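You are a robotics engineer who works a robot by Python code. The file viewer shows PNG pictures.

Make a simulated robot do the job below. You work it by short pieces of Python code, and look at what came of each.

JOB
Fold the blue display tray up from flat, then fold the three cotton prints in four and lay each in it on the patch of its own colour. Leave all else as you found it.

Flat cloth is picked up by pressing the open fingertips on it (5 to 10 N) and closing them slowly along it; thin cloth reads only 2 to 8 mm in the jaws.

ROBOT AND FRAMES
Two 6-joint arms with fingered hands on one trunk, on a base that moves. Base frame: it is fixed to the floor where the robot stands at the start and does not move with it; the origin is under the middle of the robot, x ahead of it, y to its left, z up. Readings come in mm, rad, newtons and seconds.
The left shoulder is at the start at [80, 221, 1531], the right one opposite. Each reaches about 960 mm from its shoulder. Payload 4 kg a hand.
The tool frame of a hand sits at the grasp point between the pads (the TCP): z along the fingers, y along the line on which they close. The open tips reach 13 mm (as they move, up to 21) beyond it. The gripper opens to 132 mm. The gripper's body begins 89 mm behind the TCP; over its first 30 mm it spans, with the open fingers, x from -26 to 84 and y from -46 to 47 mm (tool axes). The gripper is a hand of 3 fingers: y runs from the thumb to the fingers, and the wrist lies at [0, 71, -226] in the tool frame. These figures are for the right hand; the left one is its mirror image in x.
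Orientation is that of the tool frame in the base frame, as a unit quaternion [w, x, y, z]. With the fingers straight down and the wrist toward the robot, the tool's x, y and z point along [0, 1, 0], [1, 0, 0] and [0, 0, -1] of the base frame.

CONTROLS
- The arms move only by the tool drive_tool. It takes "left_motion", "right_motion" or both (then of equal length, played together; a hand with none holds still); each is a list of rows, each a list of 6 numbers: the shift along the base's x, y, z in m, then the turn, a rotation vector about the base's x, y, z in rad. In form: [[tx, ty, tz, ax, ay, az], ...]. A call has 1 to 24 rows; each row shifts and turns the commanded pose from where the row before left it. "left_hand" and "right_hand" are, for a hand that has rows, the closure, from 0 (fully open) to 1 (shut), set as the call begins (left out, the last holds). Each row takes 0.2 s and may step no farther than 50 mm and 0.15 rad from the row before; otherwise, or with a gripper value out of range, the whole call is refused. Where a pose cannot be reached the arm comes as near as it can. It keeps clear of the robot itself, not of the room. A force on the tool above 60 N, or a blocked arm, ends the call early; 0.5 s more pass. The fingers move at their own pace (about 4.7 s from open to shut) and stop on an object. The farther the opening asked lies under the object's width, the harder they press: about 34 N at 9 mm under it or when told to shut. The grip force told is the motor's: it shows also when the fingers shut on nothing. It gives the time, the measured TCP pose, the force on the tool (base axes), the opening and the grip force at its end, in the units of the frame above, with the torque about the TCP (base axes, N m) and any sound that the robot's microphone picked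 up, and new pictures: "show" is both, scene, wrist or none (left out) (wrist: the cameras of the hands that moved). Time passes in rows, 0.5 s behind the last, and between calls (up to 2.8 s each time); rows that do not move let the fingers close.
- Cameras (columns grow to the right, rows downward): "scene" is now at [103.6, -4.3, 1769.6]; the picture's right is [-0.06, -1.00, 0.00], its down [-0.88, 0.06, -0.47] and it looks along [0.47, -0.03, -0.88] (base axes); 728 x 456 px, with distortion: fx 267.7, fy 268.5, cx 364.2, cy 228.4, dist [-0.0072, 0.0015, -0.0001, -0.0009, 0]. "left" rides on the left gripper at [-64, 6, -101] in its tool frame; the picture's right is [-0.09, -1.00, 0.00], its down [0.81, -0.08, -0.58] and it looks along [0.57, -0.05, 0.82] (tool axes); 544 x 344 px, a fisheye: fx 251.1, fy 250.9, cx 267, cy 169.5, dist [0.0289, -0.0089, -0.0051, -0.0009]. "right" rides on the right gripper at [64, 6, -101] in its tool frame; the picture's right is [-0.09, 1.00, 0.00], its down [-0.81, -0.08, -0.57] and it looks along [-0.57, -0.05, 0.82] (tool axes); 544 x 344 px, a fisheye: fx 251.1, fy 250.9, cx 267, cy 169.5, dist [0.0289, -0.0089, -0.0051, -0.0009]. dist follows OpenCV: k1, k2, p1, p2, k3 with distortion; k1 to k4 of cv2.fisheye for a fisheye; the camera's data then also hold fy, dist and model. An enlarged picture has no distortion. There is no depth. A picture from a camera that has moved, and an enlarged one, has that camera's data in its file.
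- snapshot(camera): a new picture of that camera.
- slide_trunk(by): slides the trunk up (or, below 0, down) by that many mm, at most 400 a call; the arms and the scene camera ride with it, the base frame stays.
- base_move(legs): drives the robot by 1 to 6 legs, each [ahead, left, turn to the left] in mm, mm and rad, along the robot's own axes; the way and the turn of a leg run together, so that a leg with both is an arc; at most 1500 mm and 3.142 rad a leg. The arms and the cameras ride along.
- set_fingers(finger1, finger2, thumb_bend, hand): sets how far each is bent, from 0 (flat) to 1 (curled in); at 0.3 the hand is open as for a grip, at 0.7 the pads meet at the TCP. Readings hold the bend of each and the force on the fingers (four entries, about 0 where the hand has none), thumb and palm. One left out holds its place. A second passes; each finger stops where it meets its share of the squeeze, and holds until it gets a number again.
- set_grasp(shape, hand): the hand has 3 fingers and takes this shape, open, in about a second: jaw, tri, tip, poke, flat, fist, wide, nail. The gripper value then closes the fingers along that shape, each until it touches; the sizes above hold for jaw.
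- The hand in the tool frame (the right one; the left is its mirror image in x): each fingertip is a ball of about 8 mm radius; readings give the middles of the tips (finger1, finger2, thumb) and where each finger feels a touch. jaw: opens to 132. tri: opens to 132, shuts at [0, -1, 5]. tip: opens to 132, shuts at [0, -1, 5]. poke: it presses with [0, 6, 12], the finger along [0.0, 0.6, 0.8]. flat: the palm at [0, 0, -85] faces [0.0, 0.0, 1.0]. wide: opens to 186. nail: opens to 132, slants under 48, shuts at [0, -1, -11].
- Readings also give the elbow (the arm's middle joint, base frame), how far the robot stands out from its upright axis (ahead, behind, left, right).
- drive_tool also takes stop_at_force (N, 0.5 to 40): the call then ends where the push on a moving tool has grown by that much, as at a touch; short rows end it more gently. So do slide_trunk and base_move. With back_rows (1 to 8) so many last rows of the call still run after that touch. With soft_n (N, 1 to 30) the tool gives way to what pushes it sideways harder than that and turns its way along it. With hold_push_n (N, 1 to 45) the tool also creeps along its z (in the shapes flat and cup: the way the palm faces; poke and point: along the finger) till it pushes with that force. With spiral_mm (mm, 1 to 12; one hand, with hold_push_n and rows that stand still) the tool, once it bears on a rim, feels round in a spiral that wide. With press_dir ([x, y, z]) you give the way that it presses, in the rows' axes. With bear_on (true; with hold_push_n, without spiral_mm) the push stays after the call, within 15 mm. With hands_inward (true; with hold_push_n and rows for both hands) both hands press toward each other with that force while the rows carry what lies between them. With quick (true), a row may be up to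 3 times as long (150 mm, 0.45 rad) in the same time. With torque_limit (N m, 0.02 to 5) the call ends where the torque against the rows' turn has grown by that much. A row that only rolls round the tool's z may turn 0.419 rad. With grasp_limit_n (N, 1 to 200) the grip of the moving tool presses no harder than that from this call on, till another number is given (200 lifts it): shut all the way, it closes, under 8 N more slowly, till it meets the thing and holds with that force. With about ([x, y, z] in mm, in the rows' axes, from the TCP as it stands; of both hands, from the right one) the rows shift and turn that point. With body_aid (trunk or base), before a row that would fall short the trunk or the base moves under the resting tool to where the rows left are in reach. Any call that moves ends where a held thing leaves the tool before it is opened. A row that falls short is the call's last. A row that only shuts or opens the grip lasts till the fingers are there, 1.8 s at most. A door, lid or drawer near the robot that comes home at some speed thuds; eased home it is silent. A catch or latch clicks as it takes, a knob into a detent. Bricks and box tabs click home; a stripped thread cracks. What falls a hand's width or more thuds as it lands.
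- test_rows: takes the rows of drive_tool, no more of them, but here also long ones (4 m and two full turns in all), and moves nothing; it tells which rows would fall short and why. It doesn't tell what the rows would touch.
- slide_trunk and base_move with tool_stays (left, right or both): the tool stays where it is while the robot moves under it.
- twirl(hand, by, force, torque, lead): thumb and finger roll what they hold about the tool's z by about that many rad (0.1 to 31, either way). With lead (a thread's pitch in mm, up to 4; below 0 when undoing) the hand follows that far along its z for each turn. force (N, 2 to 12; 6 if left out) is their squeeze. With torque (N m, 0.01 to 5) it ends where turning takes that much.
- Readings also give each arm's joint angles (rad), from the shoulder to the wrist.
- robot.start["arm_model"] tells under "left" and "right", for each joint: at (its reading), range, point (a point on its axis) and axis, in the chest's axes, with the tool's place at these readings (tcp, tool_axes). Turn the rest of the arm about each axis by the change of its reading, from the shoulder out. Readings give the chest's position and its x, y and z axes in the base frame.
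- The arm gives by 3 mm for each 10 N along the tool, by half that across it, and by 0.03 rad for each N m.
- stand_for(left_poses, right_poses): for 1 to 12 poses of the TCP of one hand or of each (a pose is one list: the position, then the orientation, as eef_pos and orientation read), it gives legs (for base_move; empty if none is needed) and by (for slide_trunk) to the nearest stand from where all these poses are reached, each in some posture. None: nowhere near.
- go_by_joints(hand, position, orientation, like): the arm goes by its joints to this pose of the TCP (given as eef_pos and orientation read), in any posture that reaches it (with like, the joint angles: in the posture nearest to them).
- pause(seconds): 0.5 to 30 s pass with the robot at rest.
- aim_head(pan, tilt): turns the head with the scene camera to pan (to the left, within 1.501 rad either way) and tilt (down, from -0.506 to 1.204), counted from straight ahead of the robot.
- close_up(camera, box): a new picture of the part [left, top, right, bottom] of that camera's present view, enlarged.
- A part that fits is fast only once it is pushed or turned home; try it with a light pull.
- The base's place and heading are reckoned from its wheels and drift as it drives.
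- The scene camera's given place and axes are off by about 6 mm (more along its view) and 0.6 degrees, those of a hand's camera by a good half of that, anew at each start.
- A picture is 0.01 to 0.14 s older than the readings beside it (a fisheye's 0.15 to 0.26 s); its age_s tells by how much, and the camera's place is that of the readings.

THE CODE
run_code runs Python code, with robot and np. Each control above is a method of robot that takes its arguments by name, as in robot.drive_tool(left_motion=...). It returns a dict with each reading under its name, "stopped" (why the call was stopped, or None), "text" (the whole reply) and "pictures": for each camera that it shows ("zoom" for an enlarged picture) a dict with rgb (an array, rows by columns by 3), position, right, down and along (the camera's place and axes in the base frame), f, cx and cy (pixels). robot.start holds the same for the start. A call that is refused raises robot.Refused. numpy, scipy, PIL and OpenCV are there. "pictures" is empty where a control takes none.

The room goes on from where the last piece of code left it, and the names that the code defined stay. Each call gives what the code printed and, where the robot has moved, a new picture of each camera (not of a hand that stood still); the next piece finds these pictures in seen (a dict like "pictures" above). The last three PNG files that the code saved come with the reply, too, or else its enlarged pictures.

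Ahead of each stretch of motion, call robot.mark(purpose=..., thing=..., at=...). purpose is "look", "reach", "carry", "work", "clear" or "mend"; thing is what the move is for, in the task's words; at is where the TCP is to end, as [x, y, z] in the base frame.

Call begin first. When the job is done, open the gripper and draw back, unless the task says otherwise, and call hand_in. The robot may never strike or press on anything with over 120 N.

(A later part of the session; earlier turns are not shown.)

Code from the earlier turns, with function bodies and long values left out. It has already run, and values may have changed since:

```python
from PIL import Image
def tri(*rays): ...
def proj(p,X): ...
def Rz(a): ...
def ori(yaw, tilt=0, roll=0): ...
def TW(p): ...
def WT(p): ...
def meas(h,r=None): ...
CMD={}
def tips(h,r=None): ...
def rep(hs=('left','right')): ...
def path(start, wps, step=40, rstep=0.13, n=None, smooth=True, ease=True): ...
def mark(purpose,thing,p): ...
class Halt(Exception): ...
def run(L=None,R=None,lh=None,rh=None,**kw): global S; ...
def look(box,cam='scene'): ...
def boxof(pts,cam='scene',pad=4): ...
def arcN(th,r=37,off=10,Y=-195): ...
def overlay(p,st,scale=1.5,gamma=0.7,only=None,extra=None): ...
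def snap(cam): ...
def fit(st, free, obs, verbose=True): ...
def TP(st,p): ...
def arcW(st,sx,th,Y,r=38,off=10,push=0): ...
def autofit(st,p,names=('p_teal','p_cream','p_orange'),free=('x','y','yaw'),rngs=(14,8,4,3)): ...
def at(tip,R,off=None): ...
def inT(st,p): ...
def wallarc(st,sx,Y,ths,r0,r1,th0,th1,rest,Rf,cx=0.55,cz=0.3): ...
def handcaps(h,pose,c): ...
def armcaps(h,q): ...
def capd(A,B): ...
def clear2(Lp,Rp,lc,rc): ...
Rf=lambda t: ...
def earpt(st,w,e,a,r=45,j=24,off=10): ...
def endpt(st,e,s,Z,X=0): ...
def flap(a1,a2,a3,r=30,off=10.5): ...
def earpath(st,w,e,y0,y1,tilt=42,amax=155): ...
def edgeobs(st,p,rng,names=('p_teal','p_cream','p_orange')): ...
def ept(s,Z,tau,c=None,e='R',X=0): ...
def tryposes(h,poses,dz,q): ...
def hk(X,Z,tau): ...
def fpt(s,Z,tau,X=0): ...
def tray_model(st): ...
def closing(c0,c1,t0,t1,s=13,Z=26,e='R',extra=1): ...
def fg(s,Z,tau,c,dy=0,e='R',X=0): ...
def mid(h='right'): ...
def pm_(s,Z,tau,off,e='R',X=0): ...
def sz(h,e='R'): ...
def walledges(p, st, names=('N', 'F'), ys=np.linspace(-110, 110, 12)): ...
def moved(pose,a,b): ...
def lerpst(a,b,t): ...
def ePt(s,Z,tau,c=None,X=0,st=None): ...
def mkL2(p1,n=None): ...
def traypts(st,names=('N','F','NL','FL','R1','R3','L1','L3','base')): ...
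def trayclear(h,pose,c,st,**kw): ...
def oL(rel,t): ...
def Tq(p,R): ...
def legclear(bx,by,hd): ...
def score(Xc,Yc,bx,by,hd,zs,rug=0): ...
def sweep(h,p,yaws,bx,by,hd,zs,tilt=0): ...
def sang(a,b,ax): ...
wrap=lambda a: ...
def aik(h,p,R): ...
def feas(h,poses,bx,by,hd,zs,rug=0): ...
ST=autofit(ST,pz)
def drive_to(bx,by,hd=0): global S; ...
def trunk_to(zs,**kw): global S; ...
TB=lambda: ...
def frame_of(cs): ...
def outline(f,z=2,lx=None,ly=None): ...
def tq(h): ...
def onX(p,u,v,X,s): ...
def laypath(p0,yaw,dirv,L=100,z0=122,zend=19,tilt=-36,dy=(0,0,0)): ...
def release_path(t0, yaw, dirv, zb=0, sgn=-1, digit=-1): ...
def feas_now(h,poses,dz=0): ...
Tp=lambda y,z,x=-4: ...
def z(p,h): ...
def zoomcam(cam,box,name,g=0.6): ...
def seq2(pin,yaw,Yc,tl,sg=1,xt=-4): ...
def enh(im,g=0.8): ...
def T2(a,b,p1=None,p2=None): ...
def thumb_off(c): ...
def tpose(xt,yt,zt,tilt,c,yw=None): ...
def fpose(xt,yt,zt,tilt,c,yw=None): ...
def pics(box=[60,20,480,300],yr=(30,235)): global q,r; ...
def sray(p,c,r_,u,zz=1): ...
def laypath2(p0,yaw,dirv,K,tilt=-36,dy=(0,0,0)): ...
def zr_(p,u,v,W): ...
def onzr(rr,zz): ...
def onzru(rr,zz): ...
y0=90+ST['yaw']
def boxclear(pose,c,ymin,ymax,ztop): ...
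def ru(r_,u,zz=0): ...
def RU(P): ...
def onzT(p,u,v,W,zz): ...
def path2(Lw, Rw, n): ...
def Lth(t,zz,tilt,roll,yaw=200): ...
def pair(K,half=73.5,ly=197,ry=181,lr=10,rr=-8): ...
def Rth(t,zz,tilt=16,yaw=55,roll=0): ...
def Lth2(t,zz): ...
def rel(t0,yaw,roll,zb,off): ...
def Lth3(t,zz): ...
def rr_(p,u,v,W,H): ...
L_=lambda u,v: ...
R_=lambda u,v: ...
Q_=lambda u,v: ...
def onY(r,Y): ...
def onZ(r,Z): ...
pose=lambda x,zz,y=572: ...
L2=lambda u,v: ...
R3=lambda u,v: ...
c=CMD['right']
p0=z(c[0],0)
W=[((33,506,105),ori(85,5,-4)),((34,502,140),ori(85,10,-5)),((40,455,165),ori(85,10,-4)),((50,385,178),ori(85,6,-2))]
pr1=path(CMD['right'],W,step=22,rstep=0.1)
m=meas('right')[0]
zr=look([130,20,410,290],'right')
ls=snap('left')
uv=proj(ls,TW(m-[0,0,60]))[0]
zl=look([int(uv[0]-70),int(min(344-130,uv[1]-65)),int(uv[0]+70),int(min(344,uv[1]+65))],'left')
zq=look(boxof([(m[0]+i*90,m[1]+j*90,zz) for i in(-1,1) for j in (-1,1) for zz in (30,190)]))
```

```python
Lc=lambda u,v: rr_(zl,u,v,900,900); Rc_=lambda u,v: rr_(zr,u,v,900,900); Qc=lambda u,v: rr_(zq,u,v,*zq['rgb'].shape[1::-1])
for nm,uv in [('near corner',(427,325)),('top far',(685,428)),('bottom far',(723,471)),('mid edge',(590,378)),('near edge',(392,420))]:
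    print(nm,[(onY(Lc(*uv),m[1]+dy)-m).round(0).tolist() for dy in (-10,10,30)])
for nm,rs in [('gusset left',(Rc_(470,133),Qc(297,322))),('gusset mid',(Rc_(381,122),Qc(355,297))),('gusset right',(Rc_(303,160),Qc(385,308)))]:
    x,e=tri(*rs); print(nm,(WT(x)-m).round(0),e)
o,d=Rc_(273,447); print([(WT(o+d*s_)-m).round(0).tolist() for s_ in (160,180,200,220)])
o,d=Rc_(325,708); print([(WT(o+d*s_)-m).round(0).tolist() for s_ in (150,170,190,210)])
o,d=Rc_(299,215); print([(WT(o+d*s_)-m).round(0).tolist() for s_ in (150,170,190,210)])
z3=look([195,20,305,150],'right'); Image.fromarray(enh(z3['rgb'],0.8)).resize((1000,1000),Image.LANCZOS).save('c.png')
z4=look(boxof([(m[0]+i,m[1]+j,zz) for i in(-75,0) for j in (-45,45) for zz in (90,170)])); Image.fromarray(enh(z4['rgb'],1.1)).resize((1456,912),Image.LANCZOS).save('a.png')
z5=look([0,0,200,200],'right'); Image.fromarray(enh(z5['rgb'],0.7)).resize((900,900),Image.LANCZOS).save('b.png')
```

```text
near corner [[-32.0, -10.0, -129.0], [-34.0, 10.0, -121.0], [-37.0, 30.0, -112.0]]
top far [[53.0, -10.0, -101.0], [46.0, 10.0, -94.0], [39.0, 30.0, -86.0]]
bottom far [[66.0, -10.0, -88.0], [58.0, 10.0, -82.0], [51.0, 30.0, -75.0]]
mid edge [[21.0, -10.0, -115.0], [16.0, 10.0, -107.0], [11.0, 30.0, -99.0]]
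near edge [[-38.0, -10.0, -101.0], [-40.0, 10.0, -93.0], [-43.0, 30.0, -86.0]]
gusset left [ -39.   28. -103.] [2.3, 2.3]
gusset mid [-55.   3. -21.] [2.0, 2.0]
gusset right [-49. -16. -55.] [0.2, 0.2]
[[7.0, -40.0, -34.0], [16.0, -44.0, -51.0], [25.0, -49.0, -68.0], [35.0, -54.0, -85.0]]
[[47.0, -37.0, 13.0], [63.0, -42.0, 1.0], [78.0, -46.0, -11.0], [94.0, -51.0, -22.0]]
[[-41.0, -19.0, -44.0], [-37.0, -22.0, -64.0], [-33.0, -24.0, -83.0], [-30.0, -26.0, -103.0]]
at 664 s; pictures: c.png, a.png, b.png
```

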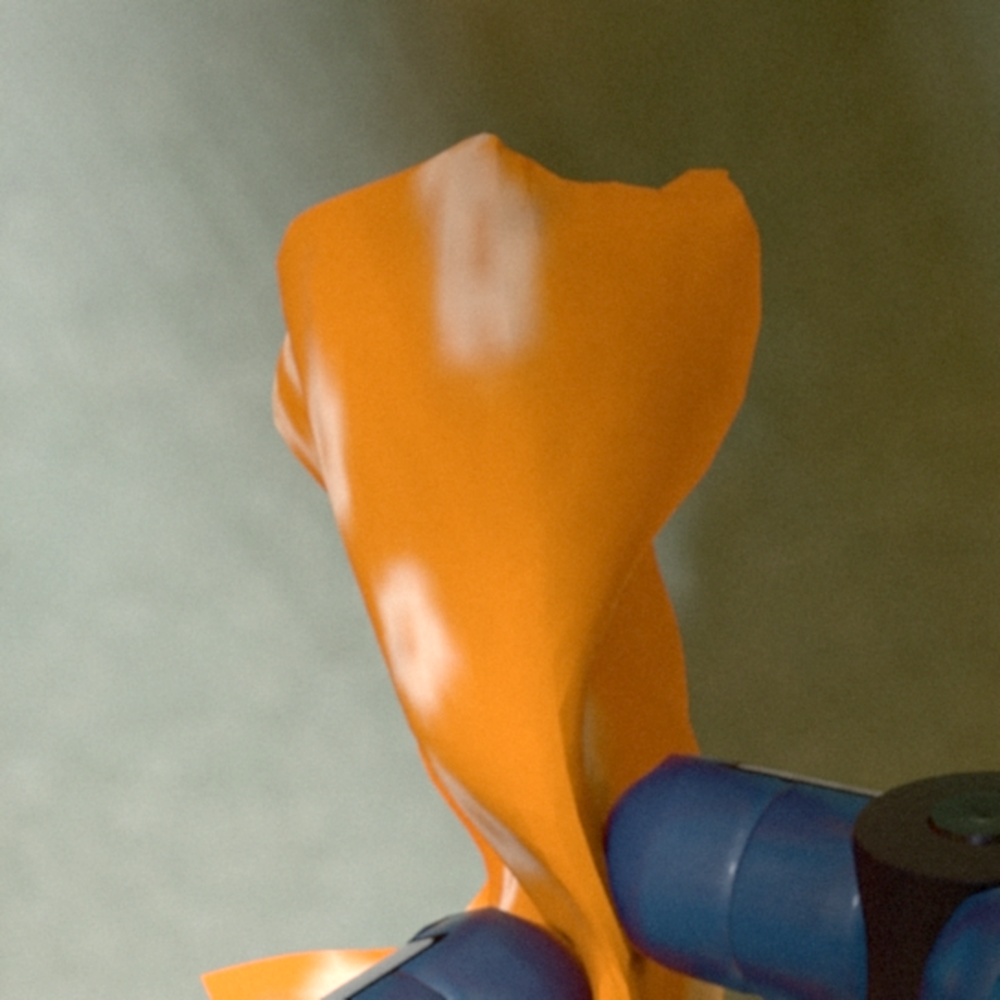

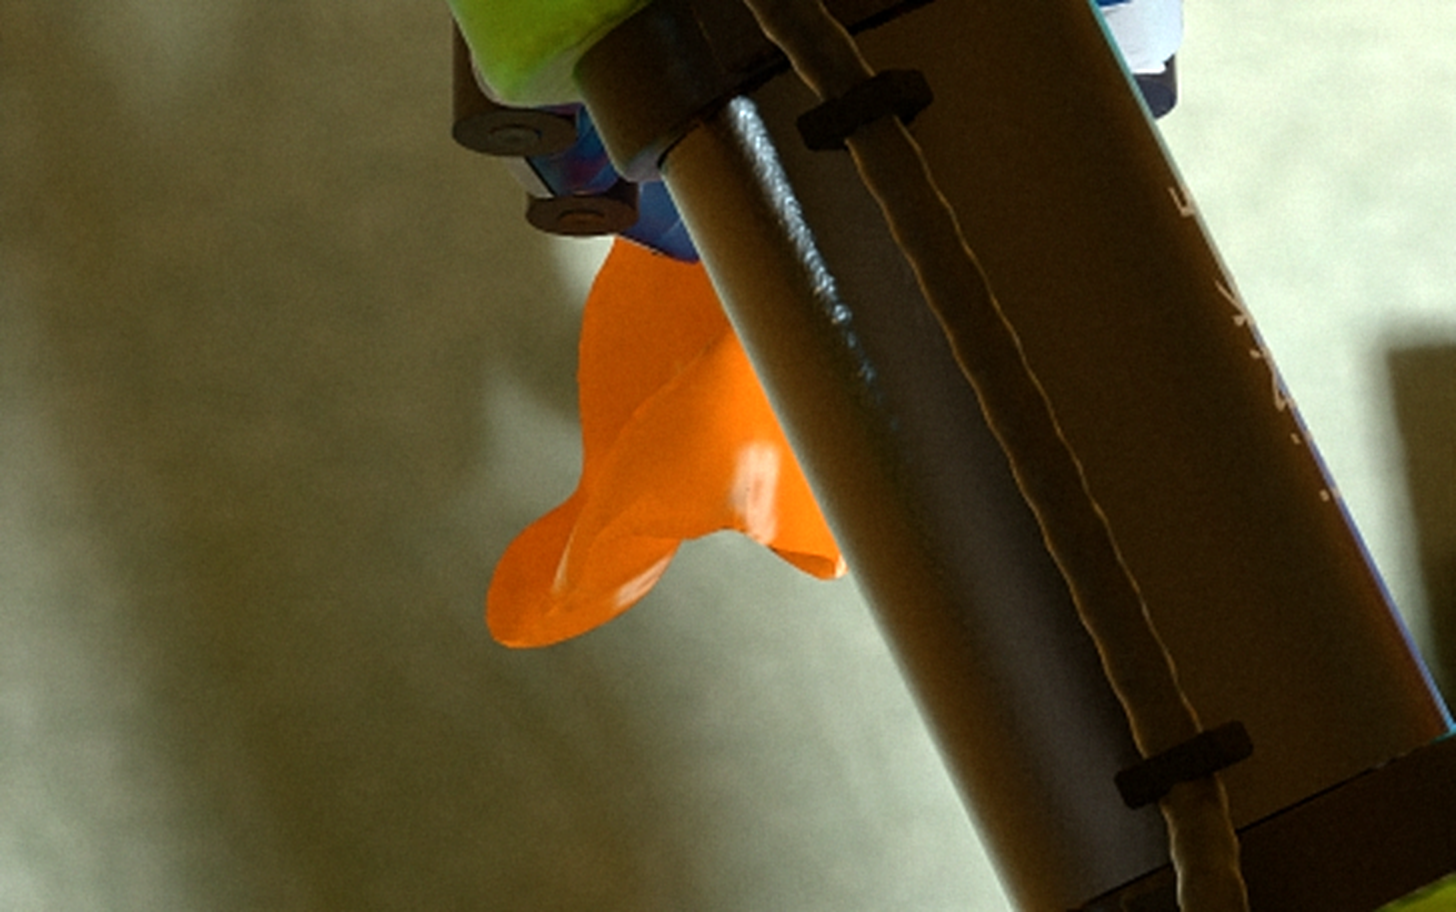

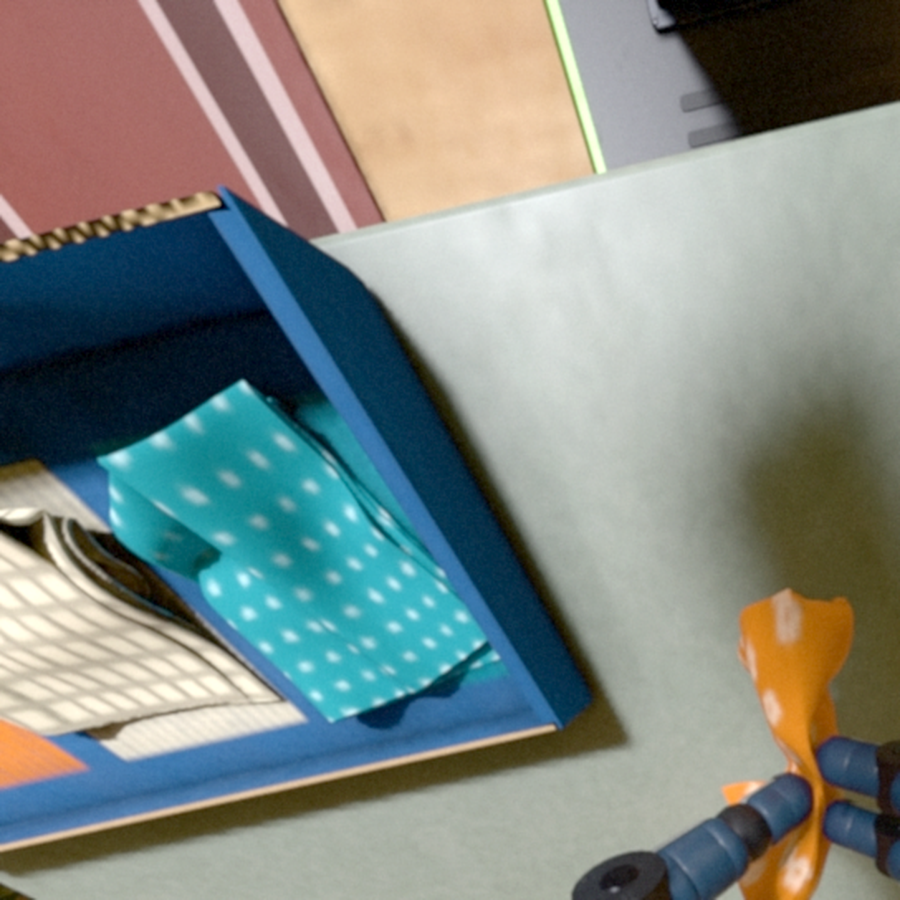

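```python
XT=-6
W1=[(np.array([35,255,200.]),ori(87,2)),(np.array([-15,50,208.]),ori(89,-8)),(TP(ST,(XT,-190,203)),ori(y0,-16))]
K4=[(-252,188,-18),(-279,174,-18),(-288,152,-18),(-279,137,-18),(-255,132,-19),(-222,126,-22),(-186,110,-27),(-156,90,-32),(-133,69,-37),(-118,53,-40),(-110,43,-42)]
P4=[(TP(ST,(XT,yy,zz)),ori(y0-4*max(0,(-t-18)/24),t)) for yy,zz,t in K4]
pa=path(CMD['right'],W1+P4[:1],42,0.1,ease=False); pb=path(P4[0],P4[1:],20,0.1,ease=False)
pa=[((CMD['right'][0]+pa[0][0])/2,CMD['right'][1])]+pa
print(len(pa),len(pb)); F=feas_now('right',pa+pb); print(F.round(2)[::3],F[-1].round(2)); print(min(trayclear('right',p_,1,ST) for p_ in pb))
k4=[i for i,(p_,_) in enumerate(pb) if p_[2]<95][0]; print(k4,inT(ST,pb[k4-1][0]))
zq=look(boxof([TP(ST,(i*90,yy,zz)) for i in(-1,1) for yy in (-130,90) for zz in (0,40)])); Image.fromarray(enh(zq['rgb'],0.9)).resize((1456,912),Image.LANCZOS).save('a.png'); zq_cream=zq
```

```text
17 14
[[ -0.33   0.04   1.75  -0.6   -1.96  -1.33 519.67]
 [ -0.12  -0.01   1.85  -0.69  -1.88  -1.6  492.82]
 [  0.15  -0.08   1.92  -0.75  -1.69  -1.84 473.71]
 [  0.45  -0.08   1.9   -0.76  -1.43  -2.05 478.95]
 [  0.72   0.02   1.76  -0.71  -1.18  -2.22 514.86]
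 [  0.91   0.21   1.49  -0.69  -0.95  -2.29 579.69]
 [  0.99   0.38   1.15  -0.76  -0.75  -2.2  643.9 ]
 [  0.95   0.31   1.12  -0.87  -0.71  -2.05 647.32]
 [  0.84   0.16   1.24  -1.12  -0.76  -1.79 628.07]
 [  0.71   0.09   1.16  -1.46  -0.86  -1.4  640.9 ]
 [  0.57   0.13   0.86  -1.73  -1.08  -0.99 683.06]] [  0.57   0.13   0.86  -1.73  -1.08  -0.99 683.06]
(55.1, 'cam/N')
10 [[  -6.   -165.26   96.92]]
at 668 s; pictures: a.png
```

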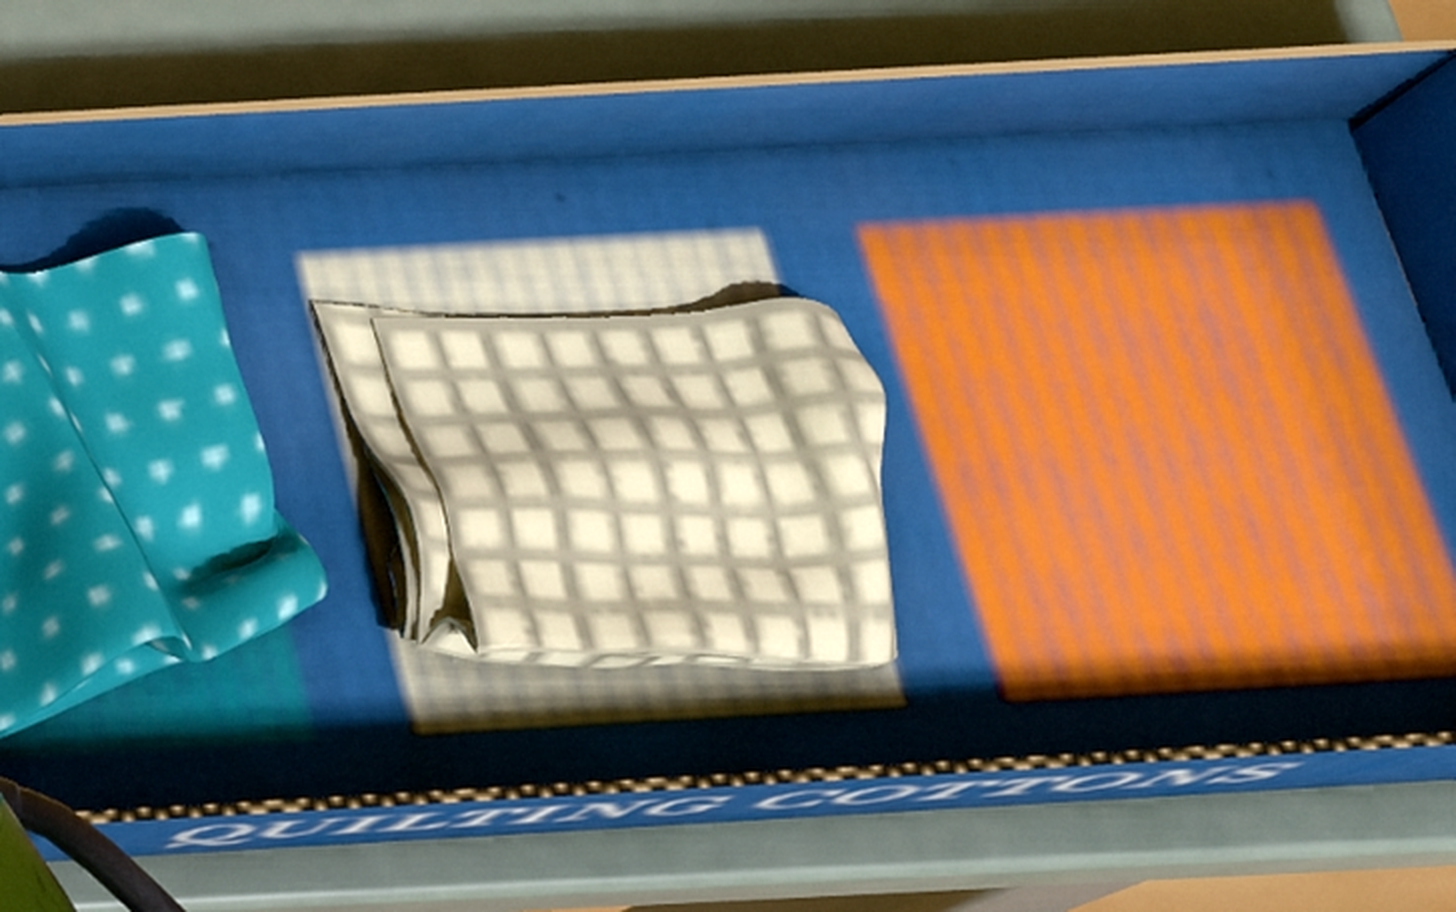

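```python
mark('carry','orange print',P4[-1][0])
run(None,pa+pb[:k4]); rep(('right',))
zr=look([90,0,544,300],'right'); Image.fromarray(enh(zr['rgb'],0.7)).resize((1000,1000),Image.LANCZOS).save('c.png')
zq=look(boxof([TP(ST,(i*100,yy,zz)) for i in(-1,1) for yy in (-320,0) for zz in (0,130)])); Image.fromarray(enh(zq['rgb'])).resize((1456,912),Image.LANCZOS).save('a.png')
```

```text
t 675.3 stopped: None
  right p [ -48.8 -163.1   93.2] cmd-p [1.4 0.8 3.7] drot [0.001, 0.0, 0.0] F [ 1.1 -1.2 -0.5] open 5.0 grip 20.4 ff [0.0, 0.0, 0.0, 0.1, 0.1, 0.1] q [ 0.76  0.09  1.22 -1.35 -0.8  -1.53]
at 677 s; pictures: scene, right, c.png, a.png
```

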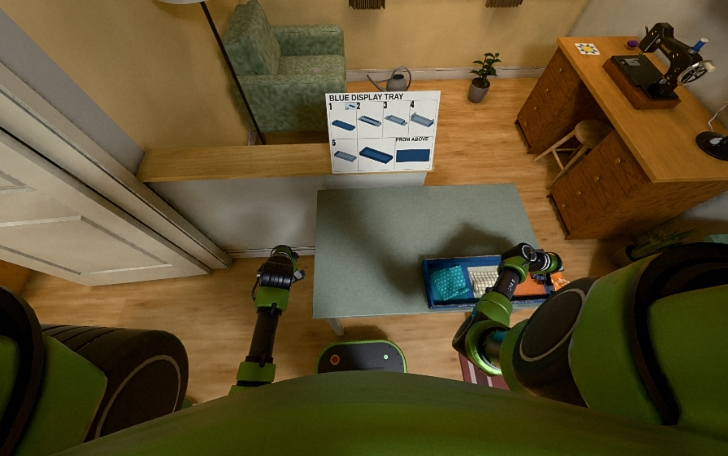

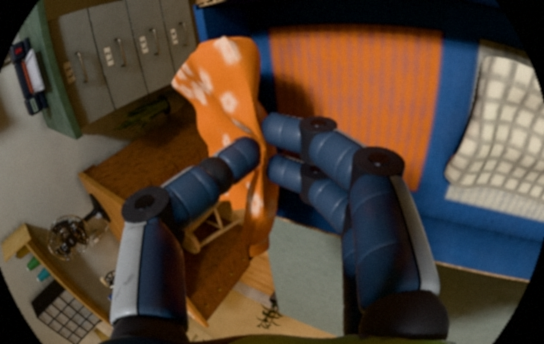

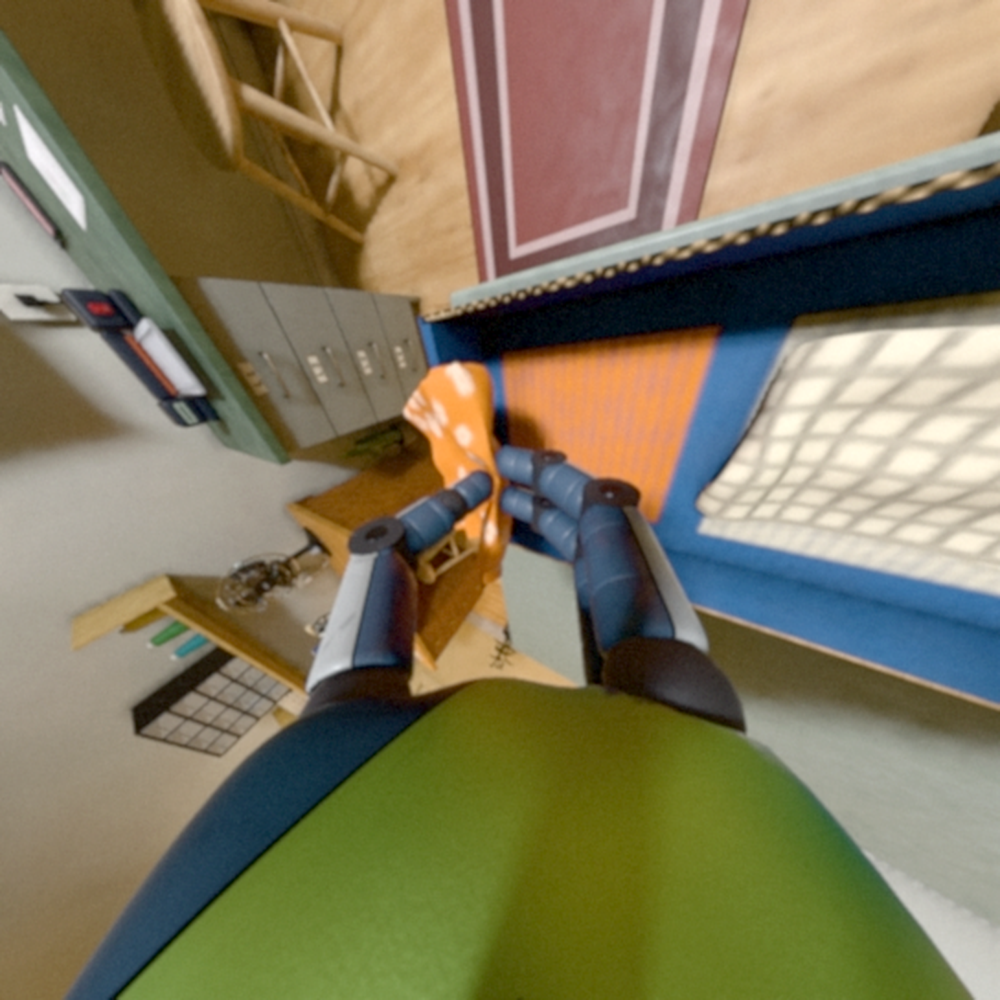

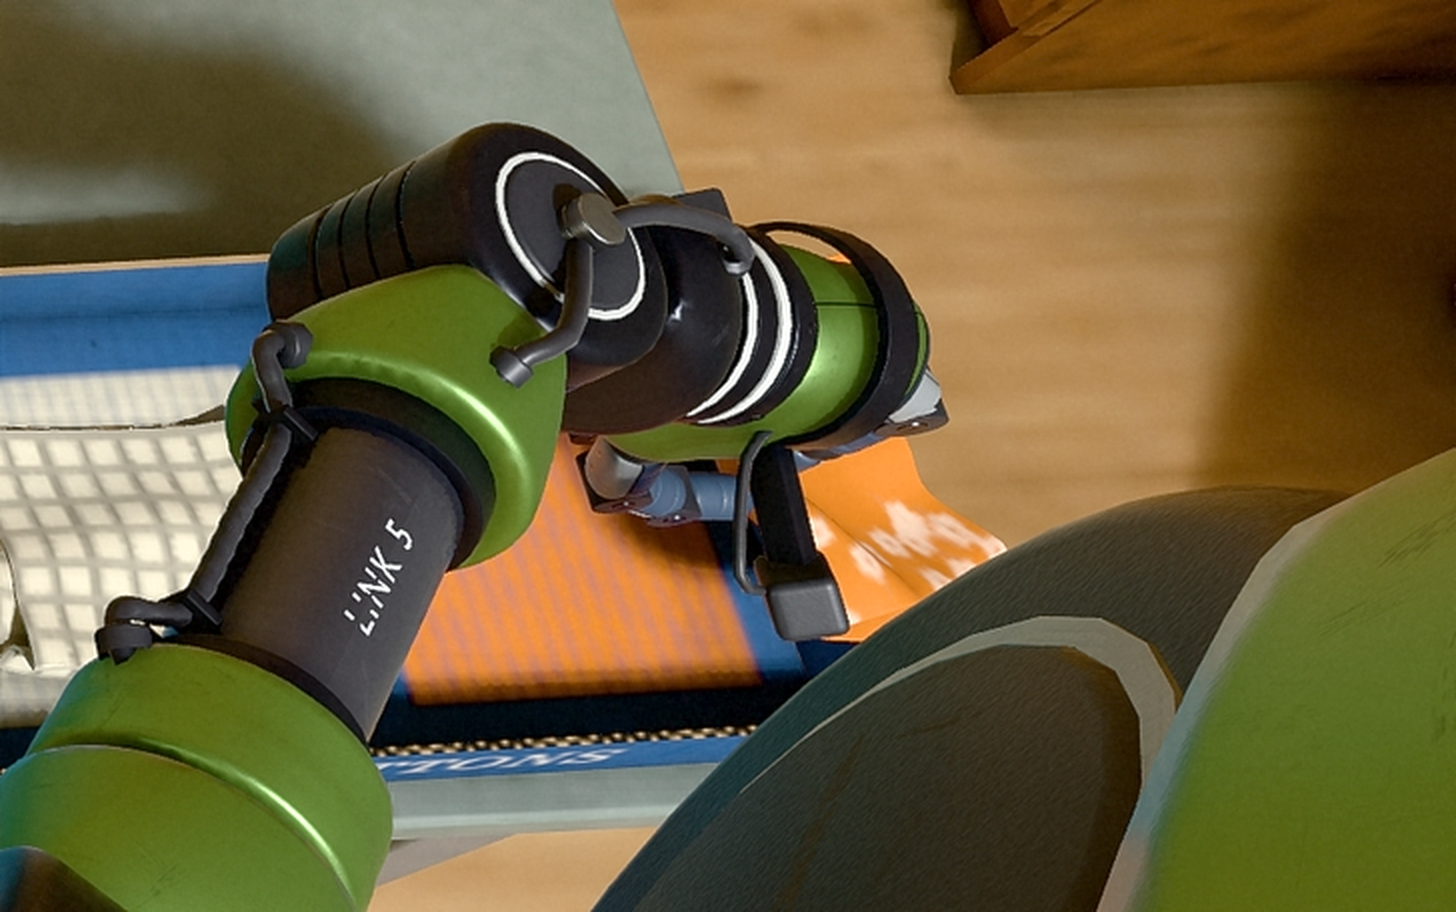

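```python
z6=look([420,20,544,235],'right'); Image.fromarray(enh(z6['rgb'],0.9)).resize((1000,1000),Image.LANCZOS).save('c.png')
Rc_=lambda u,v: rr_(zr,u,v,1000,1000); Qc=lambda u,v: rr_(zq_cream,u,v,1456,912)
sil=np.array([(815,300),(835,310),(850,340),(870,365),(885,400),(882,450),(881,500),(886,560),(891,620),(895,660)],float)
S2=np.vstack([np.linspace(sil[i],sil[i+1],8) for i in range(len(sil)-1)])
for uv in [(797,333),(780,365),(765,395),(750,425),(730,460),(712,487),(699,503)]:
    best=min((tri(Rc_(*uv),Qc(*s_)) for s_ in S2),key=lambda t:t[1][0]); print(uv,inT(ST,WT(best[0])).round(1),best[1])
z7=look([150,15,320,280],'right'); Image.fromarray(enh(z7['rgb'],0.8)).resize((1000,1000),Image.LANCZOS).save('b.png')
def fingerlow(pose,c):
    out=[]
    for n,a,b,rr in handcaps('right',pose,c)[:3]:
        for t in (0,.5,1):
            P=inT(ST,a+(b-a)*t)[0]; out.append((round(P[1]),round(P[2]-rr)))
    return out[1:]
print(fingerlow(pb[-1],1)); print(fingerlow(pb[-1],.87))
```

```text
(797, 333) [[-54.4 -58.6   9.1]] [2.7, 2.7]
(780, 365) [[-44.8 -59.7   9.2]] [0.1, 0.1]
(765, 395) [[-32.4 -60.9  12.5]] [0.4, 0.4]
(750, 425) [[-19.5 -62.1  15.8]] [0.4, 0.4]
(730, 460) [[ -1.9 -64.8  21. ]] [0.2, 0.2]
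(712, 487) [[ 15.1 -67.7  23. ]] [0.2, 0.2]
(699, 503) [[ 32.1 -68.3  14.8]] [0.1, 0.1]
[(-40, 57), (-53, 32), (-53, 34), (-68, 31), (-84, 29), (-84, 31), (-95, 28), (-106, 26)]
[(-38, 57), (-49, 31), (-49, 32), (-64, 29), (-78, 26), (-78, 27), (-89, 24), (-100, 20)]
at 680 s; pictures: c.png, b.png
```

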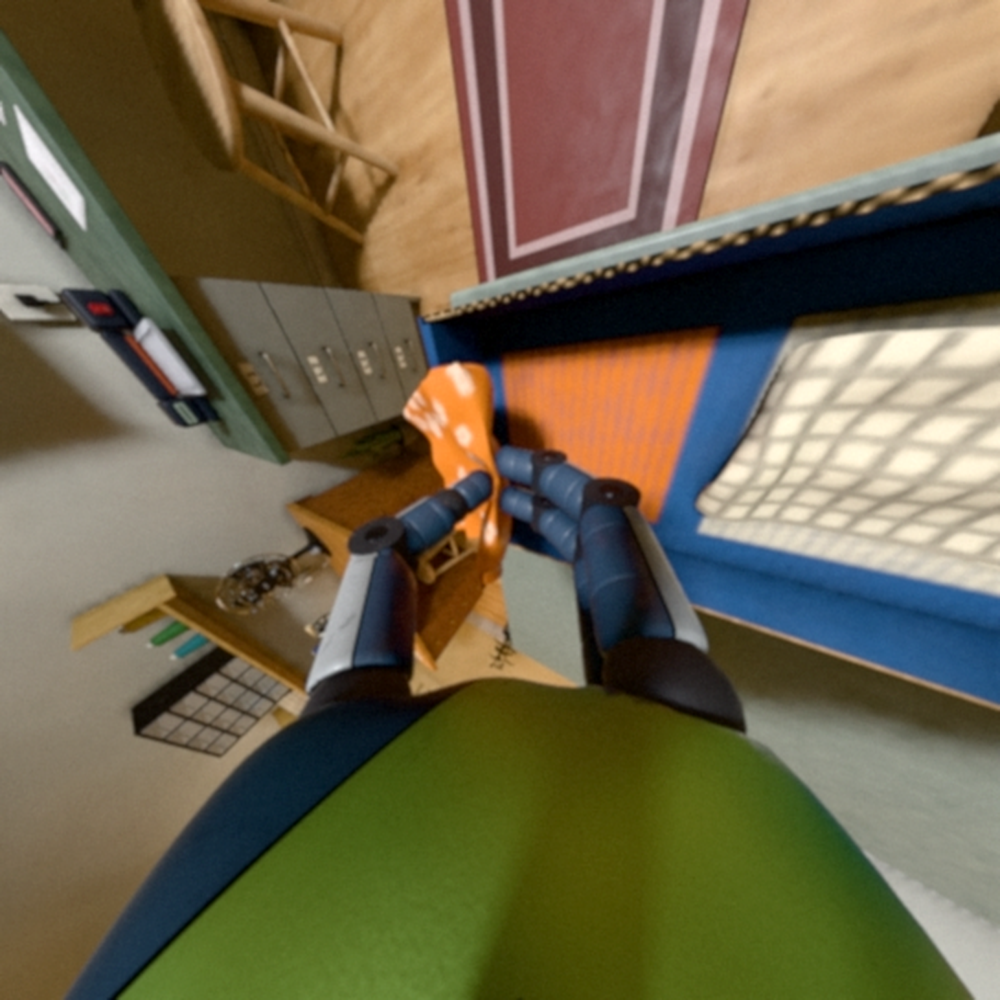

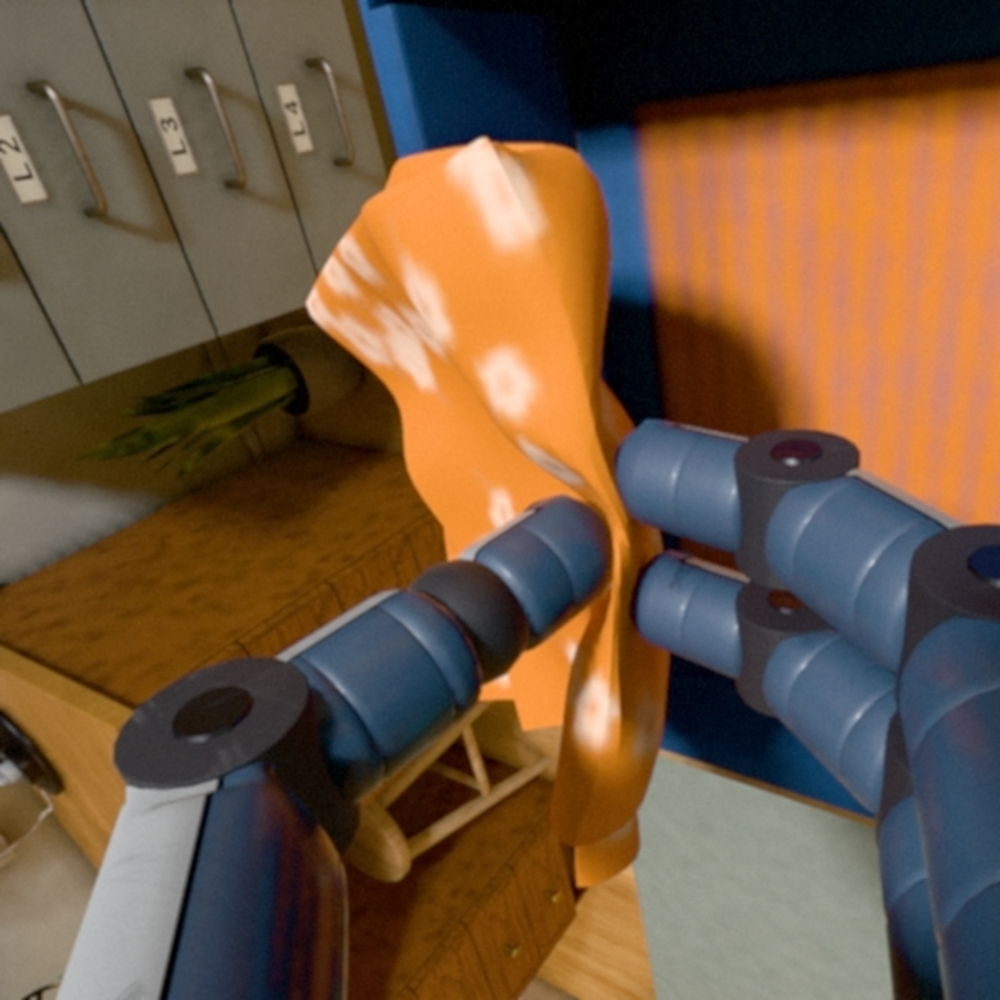

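```python
pc=[(p_+[1,0,1.5],R__) for p_,R__ in pb[k4:]]
pc=path(CMD['right'],pc,15,0.1)
run(None,pc); rep(('right',)); print(inT(ST,tips('right')).round(1))
z7=look([110,10,400,290],'right'); Image.fromarray(enh(z7['rgb'],0.8)).resize((1000,1000),Image.LANCZOS).save('b.png')
zq=look(boxof([TP(ST,(i*100,yy,zz)) for i in(-1,1) for yy in (-250,-40) for zz in (0,60)])); Image.fromarray(enh(zq['rgb'])).resize((1456,912),Image.LANCZOS).save('a.png')
```

```text
t 685.3 stopped: None
  right p [ -47.9 -108.2   41.3] cmd-p [1.3 1.2 3.2] drot [0.001, -0.002, -0.001] F [ 0.9 -1.1 -0.8] open 5.0 grip 20.1 ff [0.0, 0.0, 0.0, 0.0, 0.1, 0.0] q [ 0.57  0.12  0.88 -1.74 -1.07 -0.99]
[[ -18.1 -108.6   34.1]
 [   5.4 -110.5   33.8]
 [  -7.1 -121.7   46.5]]
at 687 s; pictures: scene, right, b.png, a.png
```

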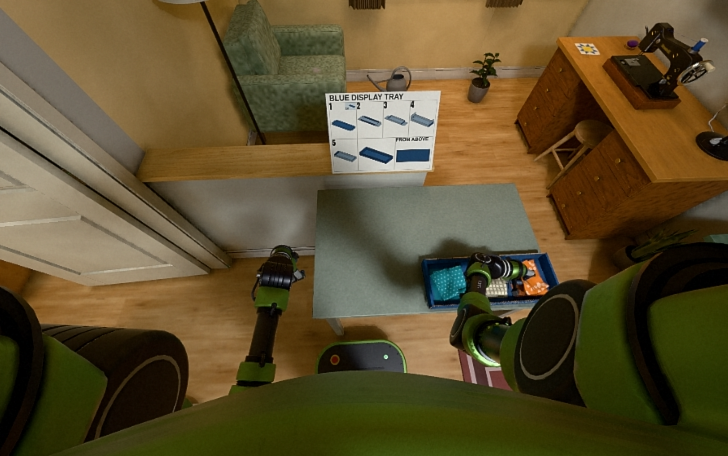

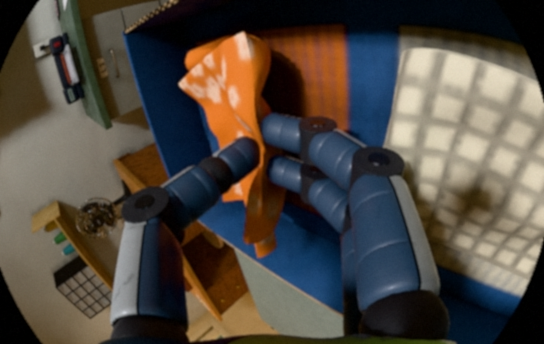

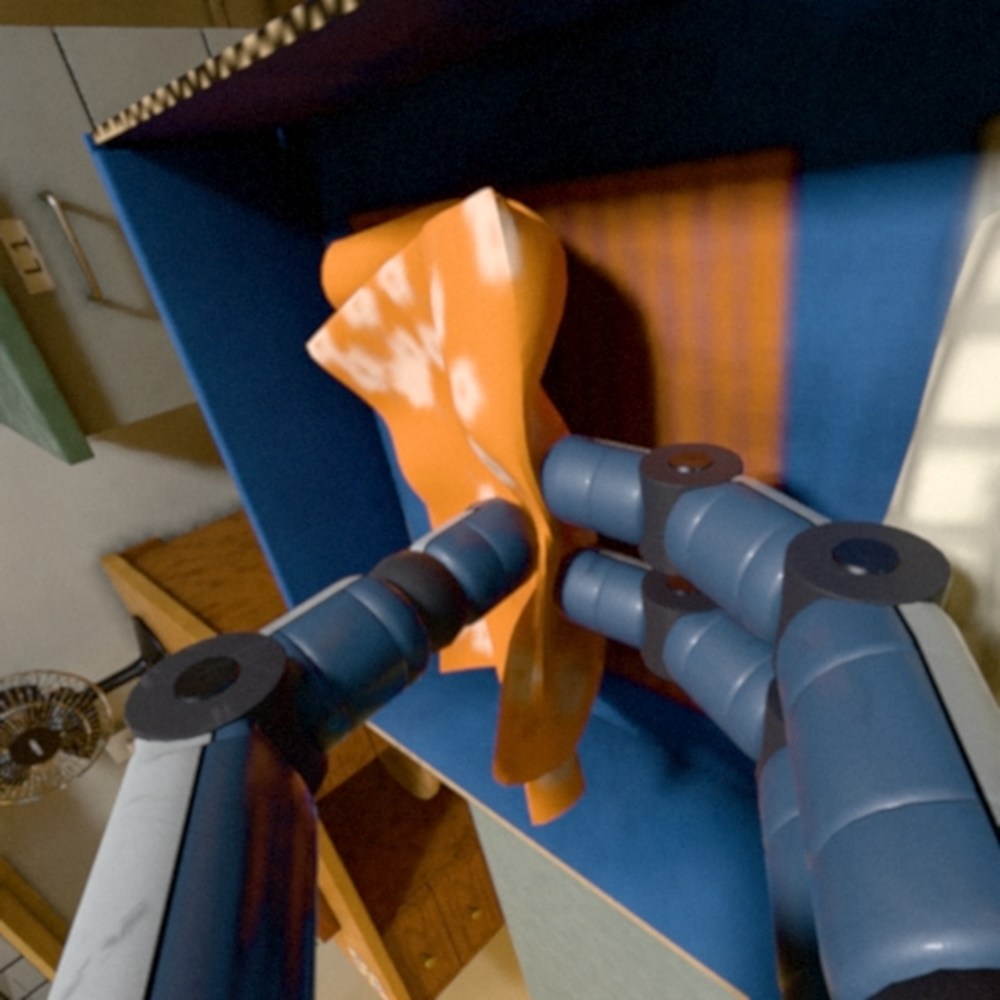

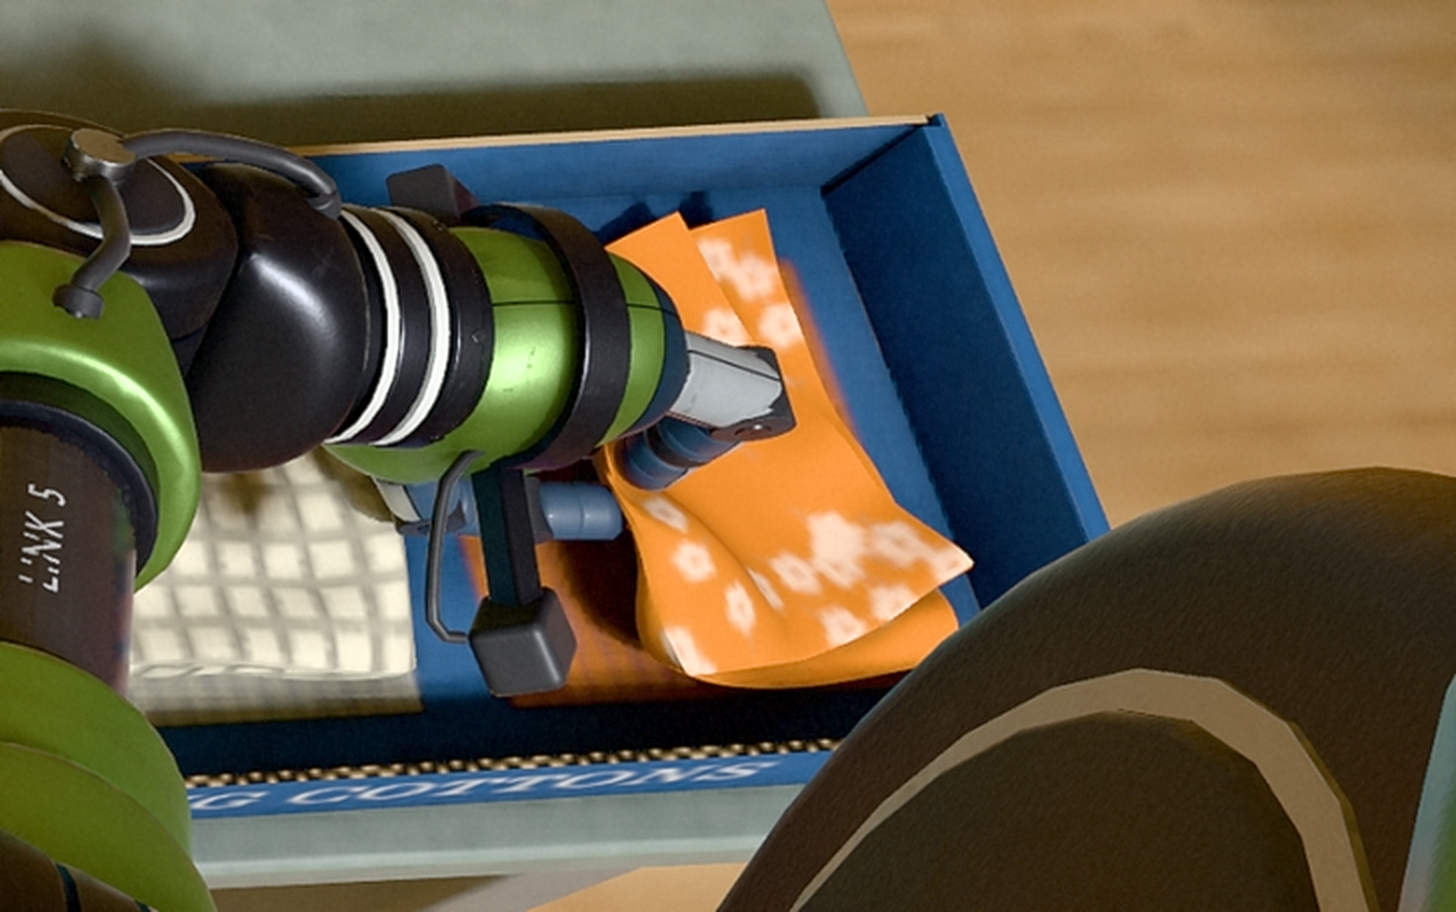

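```python
Rc_=lambda u,v: rr_(z7,u,v,1000,1000); Qc=lambda u,v: rr_(zq,u,v,1456,912)
for nm,a,b in [('top near corner',(305,347),(973,565)),('far corner (inner)',(440,673),(765,210)),('crest near',(489,189),(697,675)),('lower near lobe',(322,262),(957,622))]:
    x,e=tri(Rc_(*a),Qc(*b)); print(nm,inT(ST,WT(x)).round(1),e)
print([inT(ST,onZ(Qc(680,212),zz)).round(0).tolist() for zz in (10,20,30)])
o,d=Rc_(540,823); print([inT(ST,WT(o+d*s_)).round(0).tolist() for s_ in (150,160,170,180)])
Image.fromarray(overlay(zq,ST,1.6,0.7)).save('a.png')
```

```text
top near corner [[ -34.9 -213.1   27.4]] [0.7, 0.7]
far corner (inner) [[  69.6 -190.4   29.8]] [0.3, 0.3]
crest near [[ -63.9 -118.7   38. ]] [0.2, 0.2]
lower near lobe [[ -51.3 -208.    18.7]] [2.3, 2.3]
[[[77.0, -179.0, 10.0]], [[74.0, -172.0, 20.0]], [[70.0, -166.0, 30.0]]]
[[[52.0, -110.0, 62.0]], [[60.0, -115.0, 58.0]], [[68.0, -121.0, 54.0]], [[75.0, -126.0, 51.0]]]
at 687 s; pictures: a.png
```

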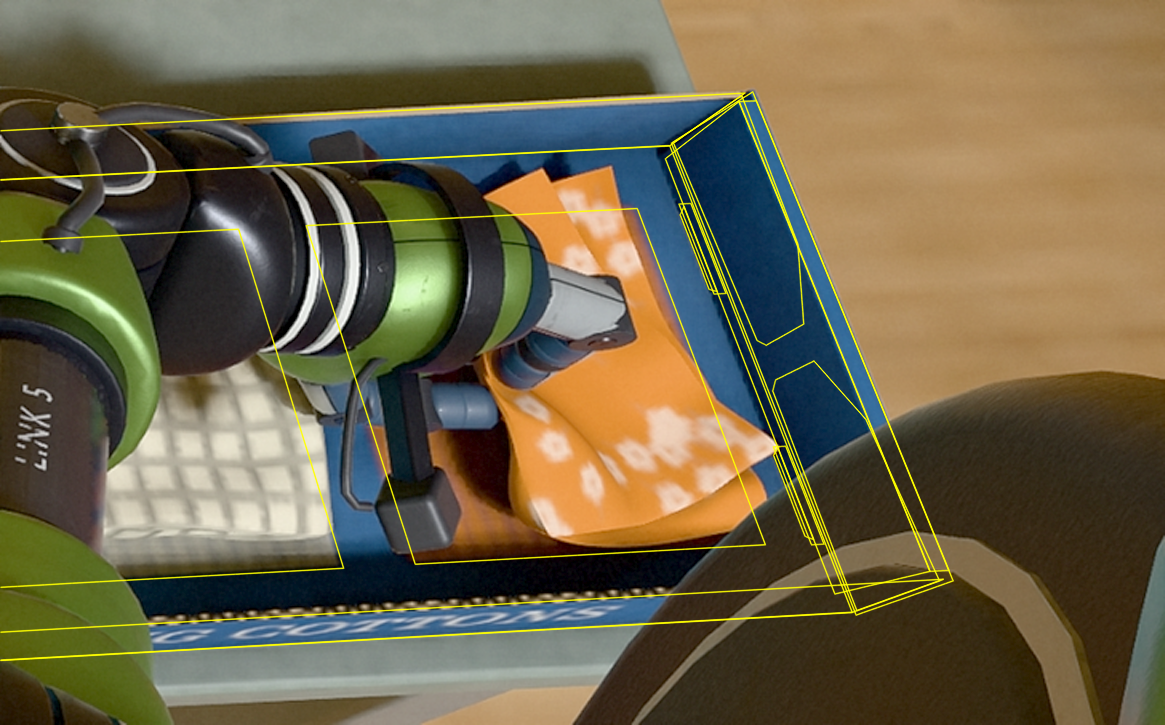

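```python
c=CMD['right']; p0=c[0]+[-1,-1,0]; Rq=ori(y0-11,-42); dY=Rz(np.radians(-11))@np.array([0,1,0.])
pr=path(c,[(p0,Rq)],n=3); print(fingerlow(pr[-1],1),fingerlow(pr[-1],.85),feas_now('right',pr).round(2)[-1])
run(None,pr)
W=[(p0+dY*d+[0,0,h],Rq) for d,h in [(0,1),(1,2),(4,4),(10,8),(18,13),(28,21),(40,33)]]
W+=path(W[-1],[(p0+dY*58+[0,0,62],ori(y0-8,-34)),(p0+dY*72+[0,0,105],ori(y0-3,-20))],24,0.1,ease=False)
print([min(z_ for y_,z_ in fingerlow((p_[0]-[0,0,3],p_[1]),.85) if y_>-72) for p_ in W],feas_now('right',W).round(2)[-1])
mark('clear','orange print',W[-1][0])
try: run(None,W,None,0.85)
except Halt as e: print('halt',e)
rep(('right',))
z7=look([70,10,330,260],'right'); Image.fromarray(enh(z7['rgb'],0.8)).resize((1000,1000),Image.LANCZOS).save('b.png')
zq=look(boxof([TP(ST,(i*100,yy,zz)) for i in(-1,1) for yy in (-250,-40) for zz in (0,60)])); Image.fromarray(enh(zq['rgb'])).resize((1456,912),Image.LANCZOS).save('a.png')
```

```text
[(-41, 59), (-53, 34), (-53, 35), (-68, 33), (-83, 31), (-83, 32), (-94, 30), (-105, 27)] [(-39, 58), (-49, 32), (-49, 34), (-63, 30), (-78, 27), (-78, 28), (-88, 24), (-98, 21)] [  0.54   0.2    0.76  -1.65  -1.21  -0.98 693.65]
[28, 29, 31, 32, 34, 39, 51, 68, 84, 100, 114, 128] [  0.53  -0.08   1.66  -0.99  -1.17  -1.83 541.4 ]
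t 694.1 stopped: None
  right p [-34.9 -38.3 146.2] cmd-p [1.  0.9 3.3] drot [-0.001, 0.002, -0.001] F [ 0.7 -0.8 -0.7] open 20.2 grip 0.1 ff [0.1, 0.0, 0.1, 0.0, 0.0, 0.0] q [ 0.54 -0.09  1.66 -0.99 -1.15 -1.83]
at 694 s; pictures: scene, right, b.png, a.png
```

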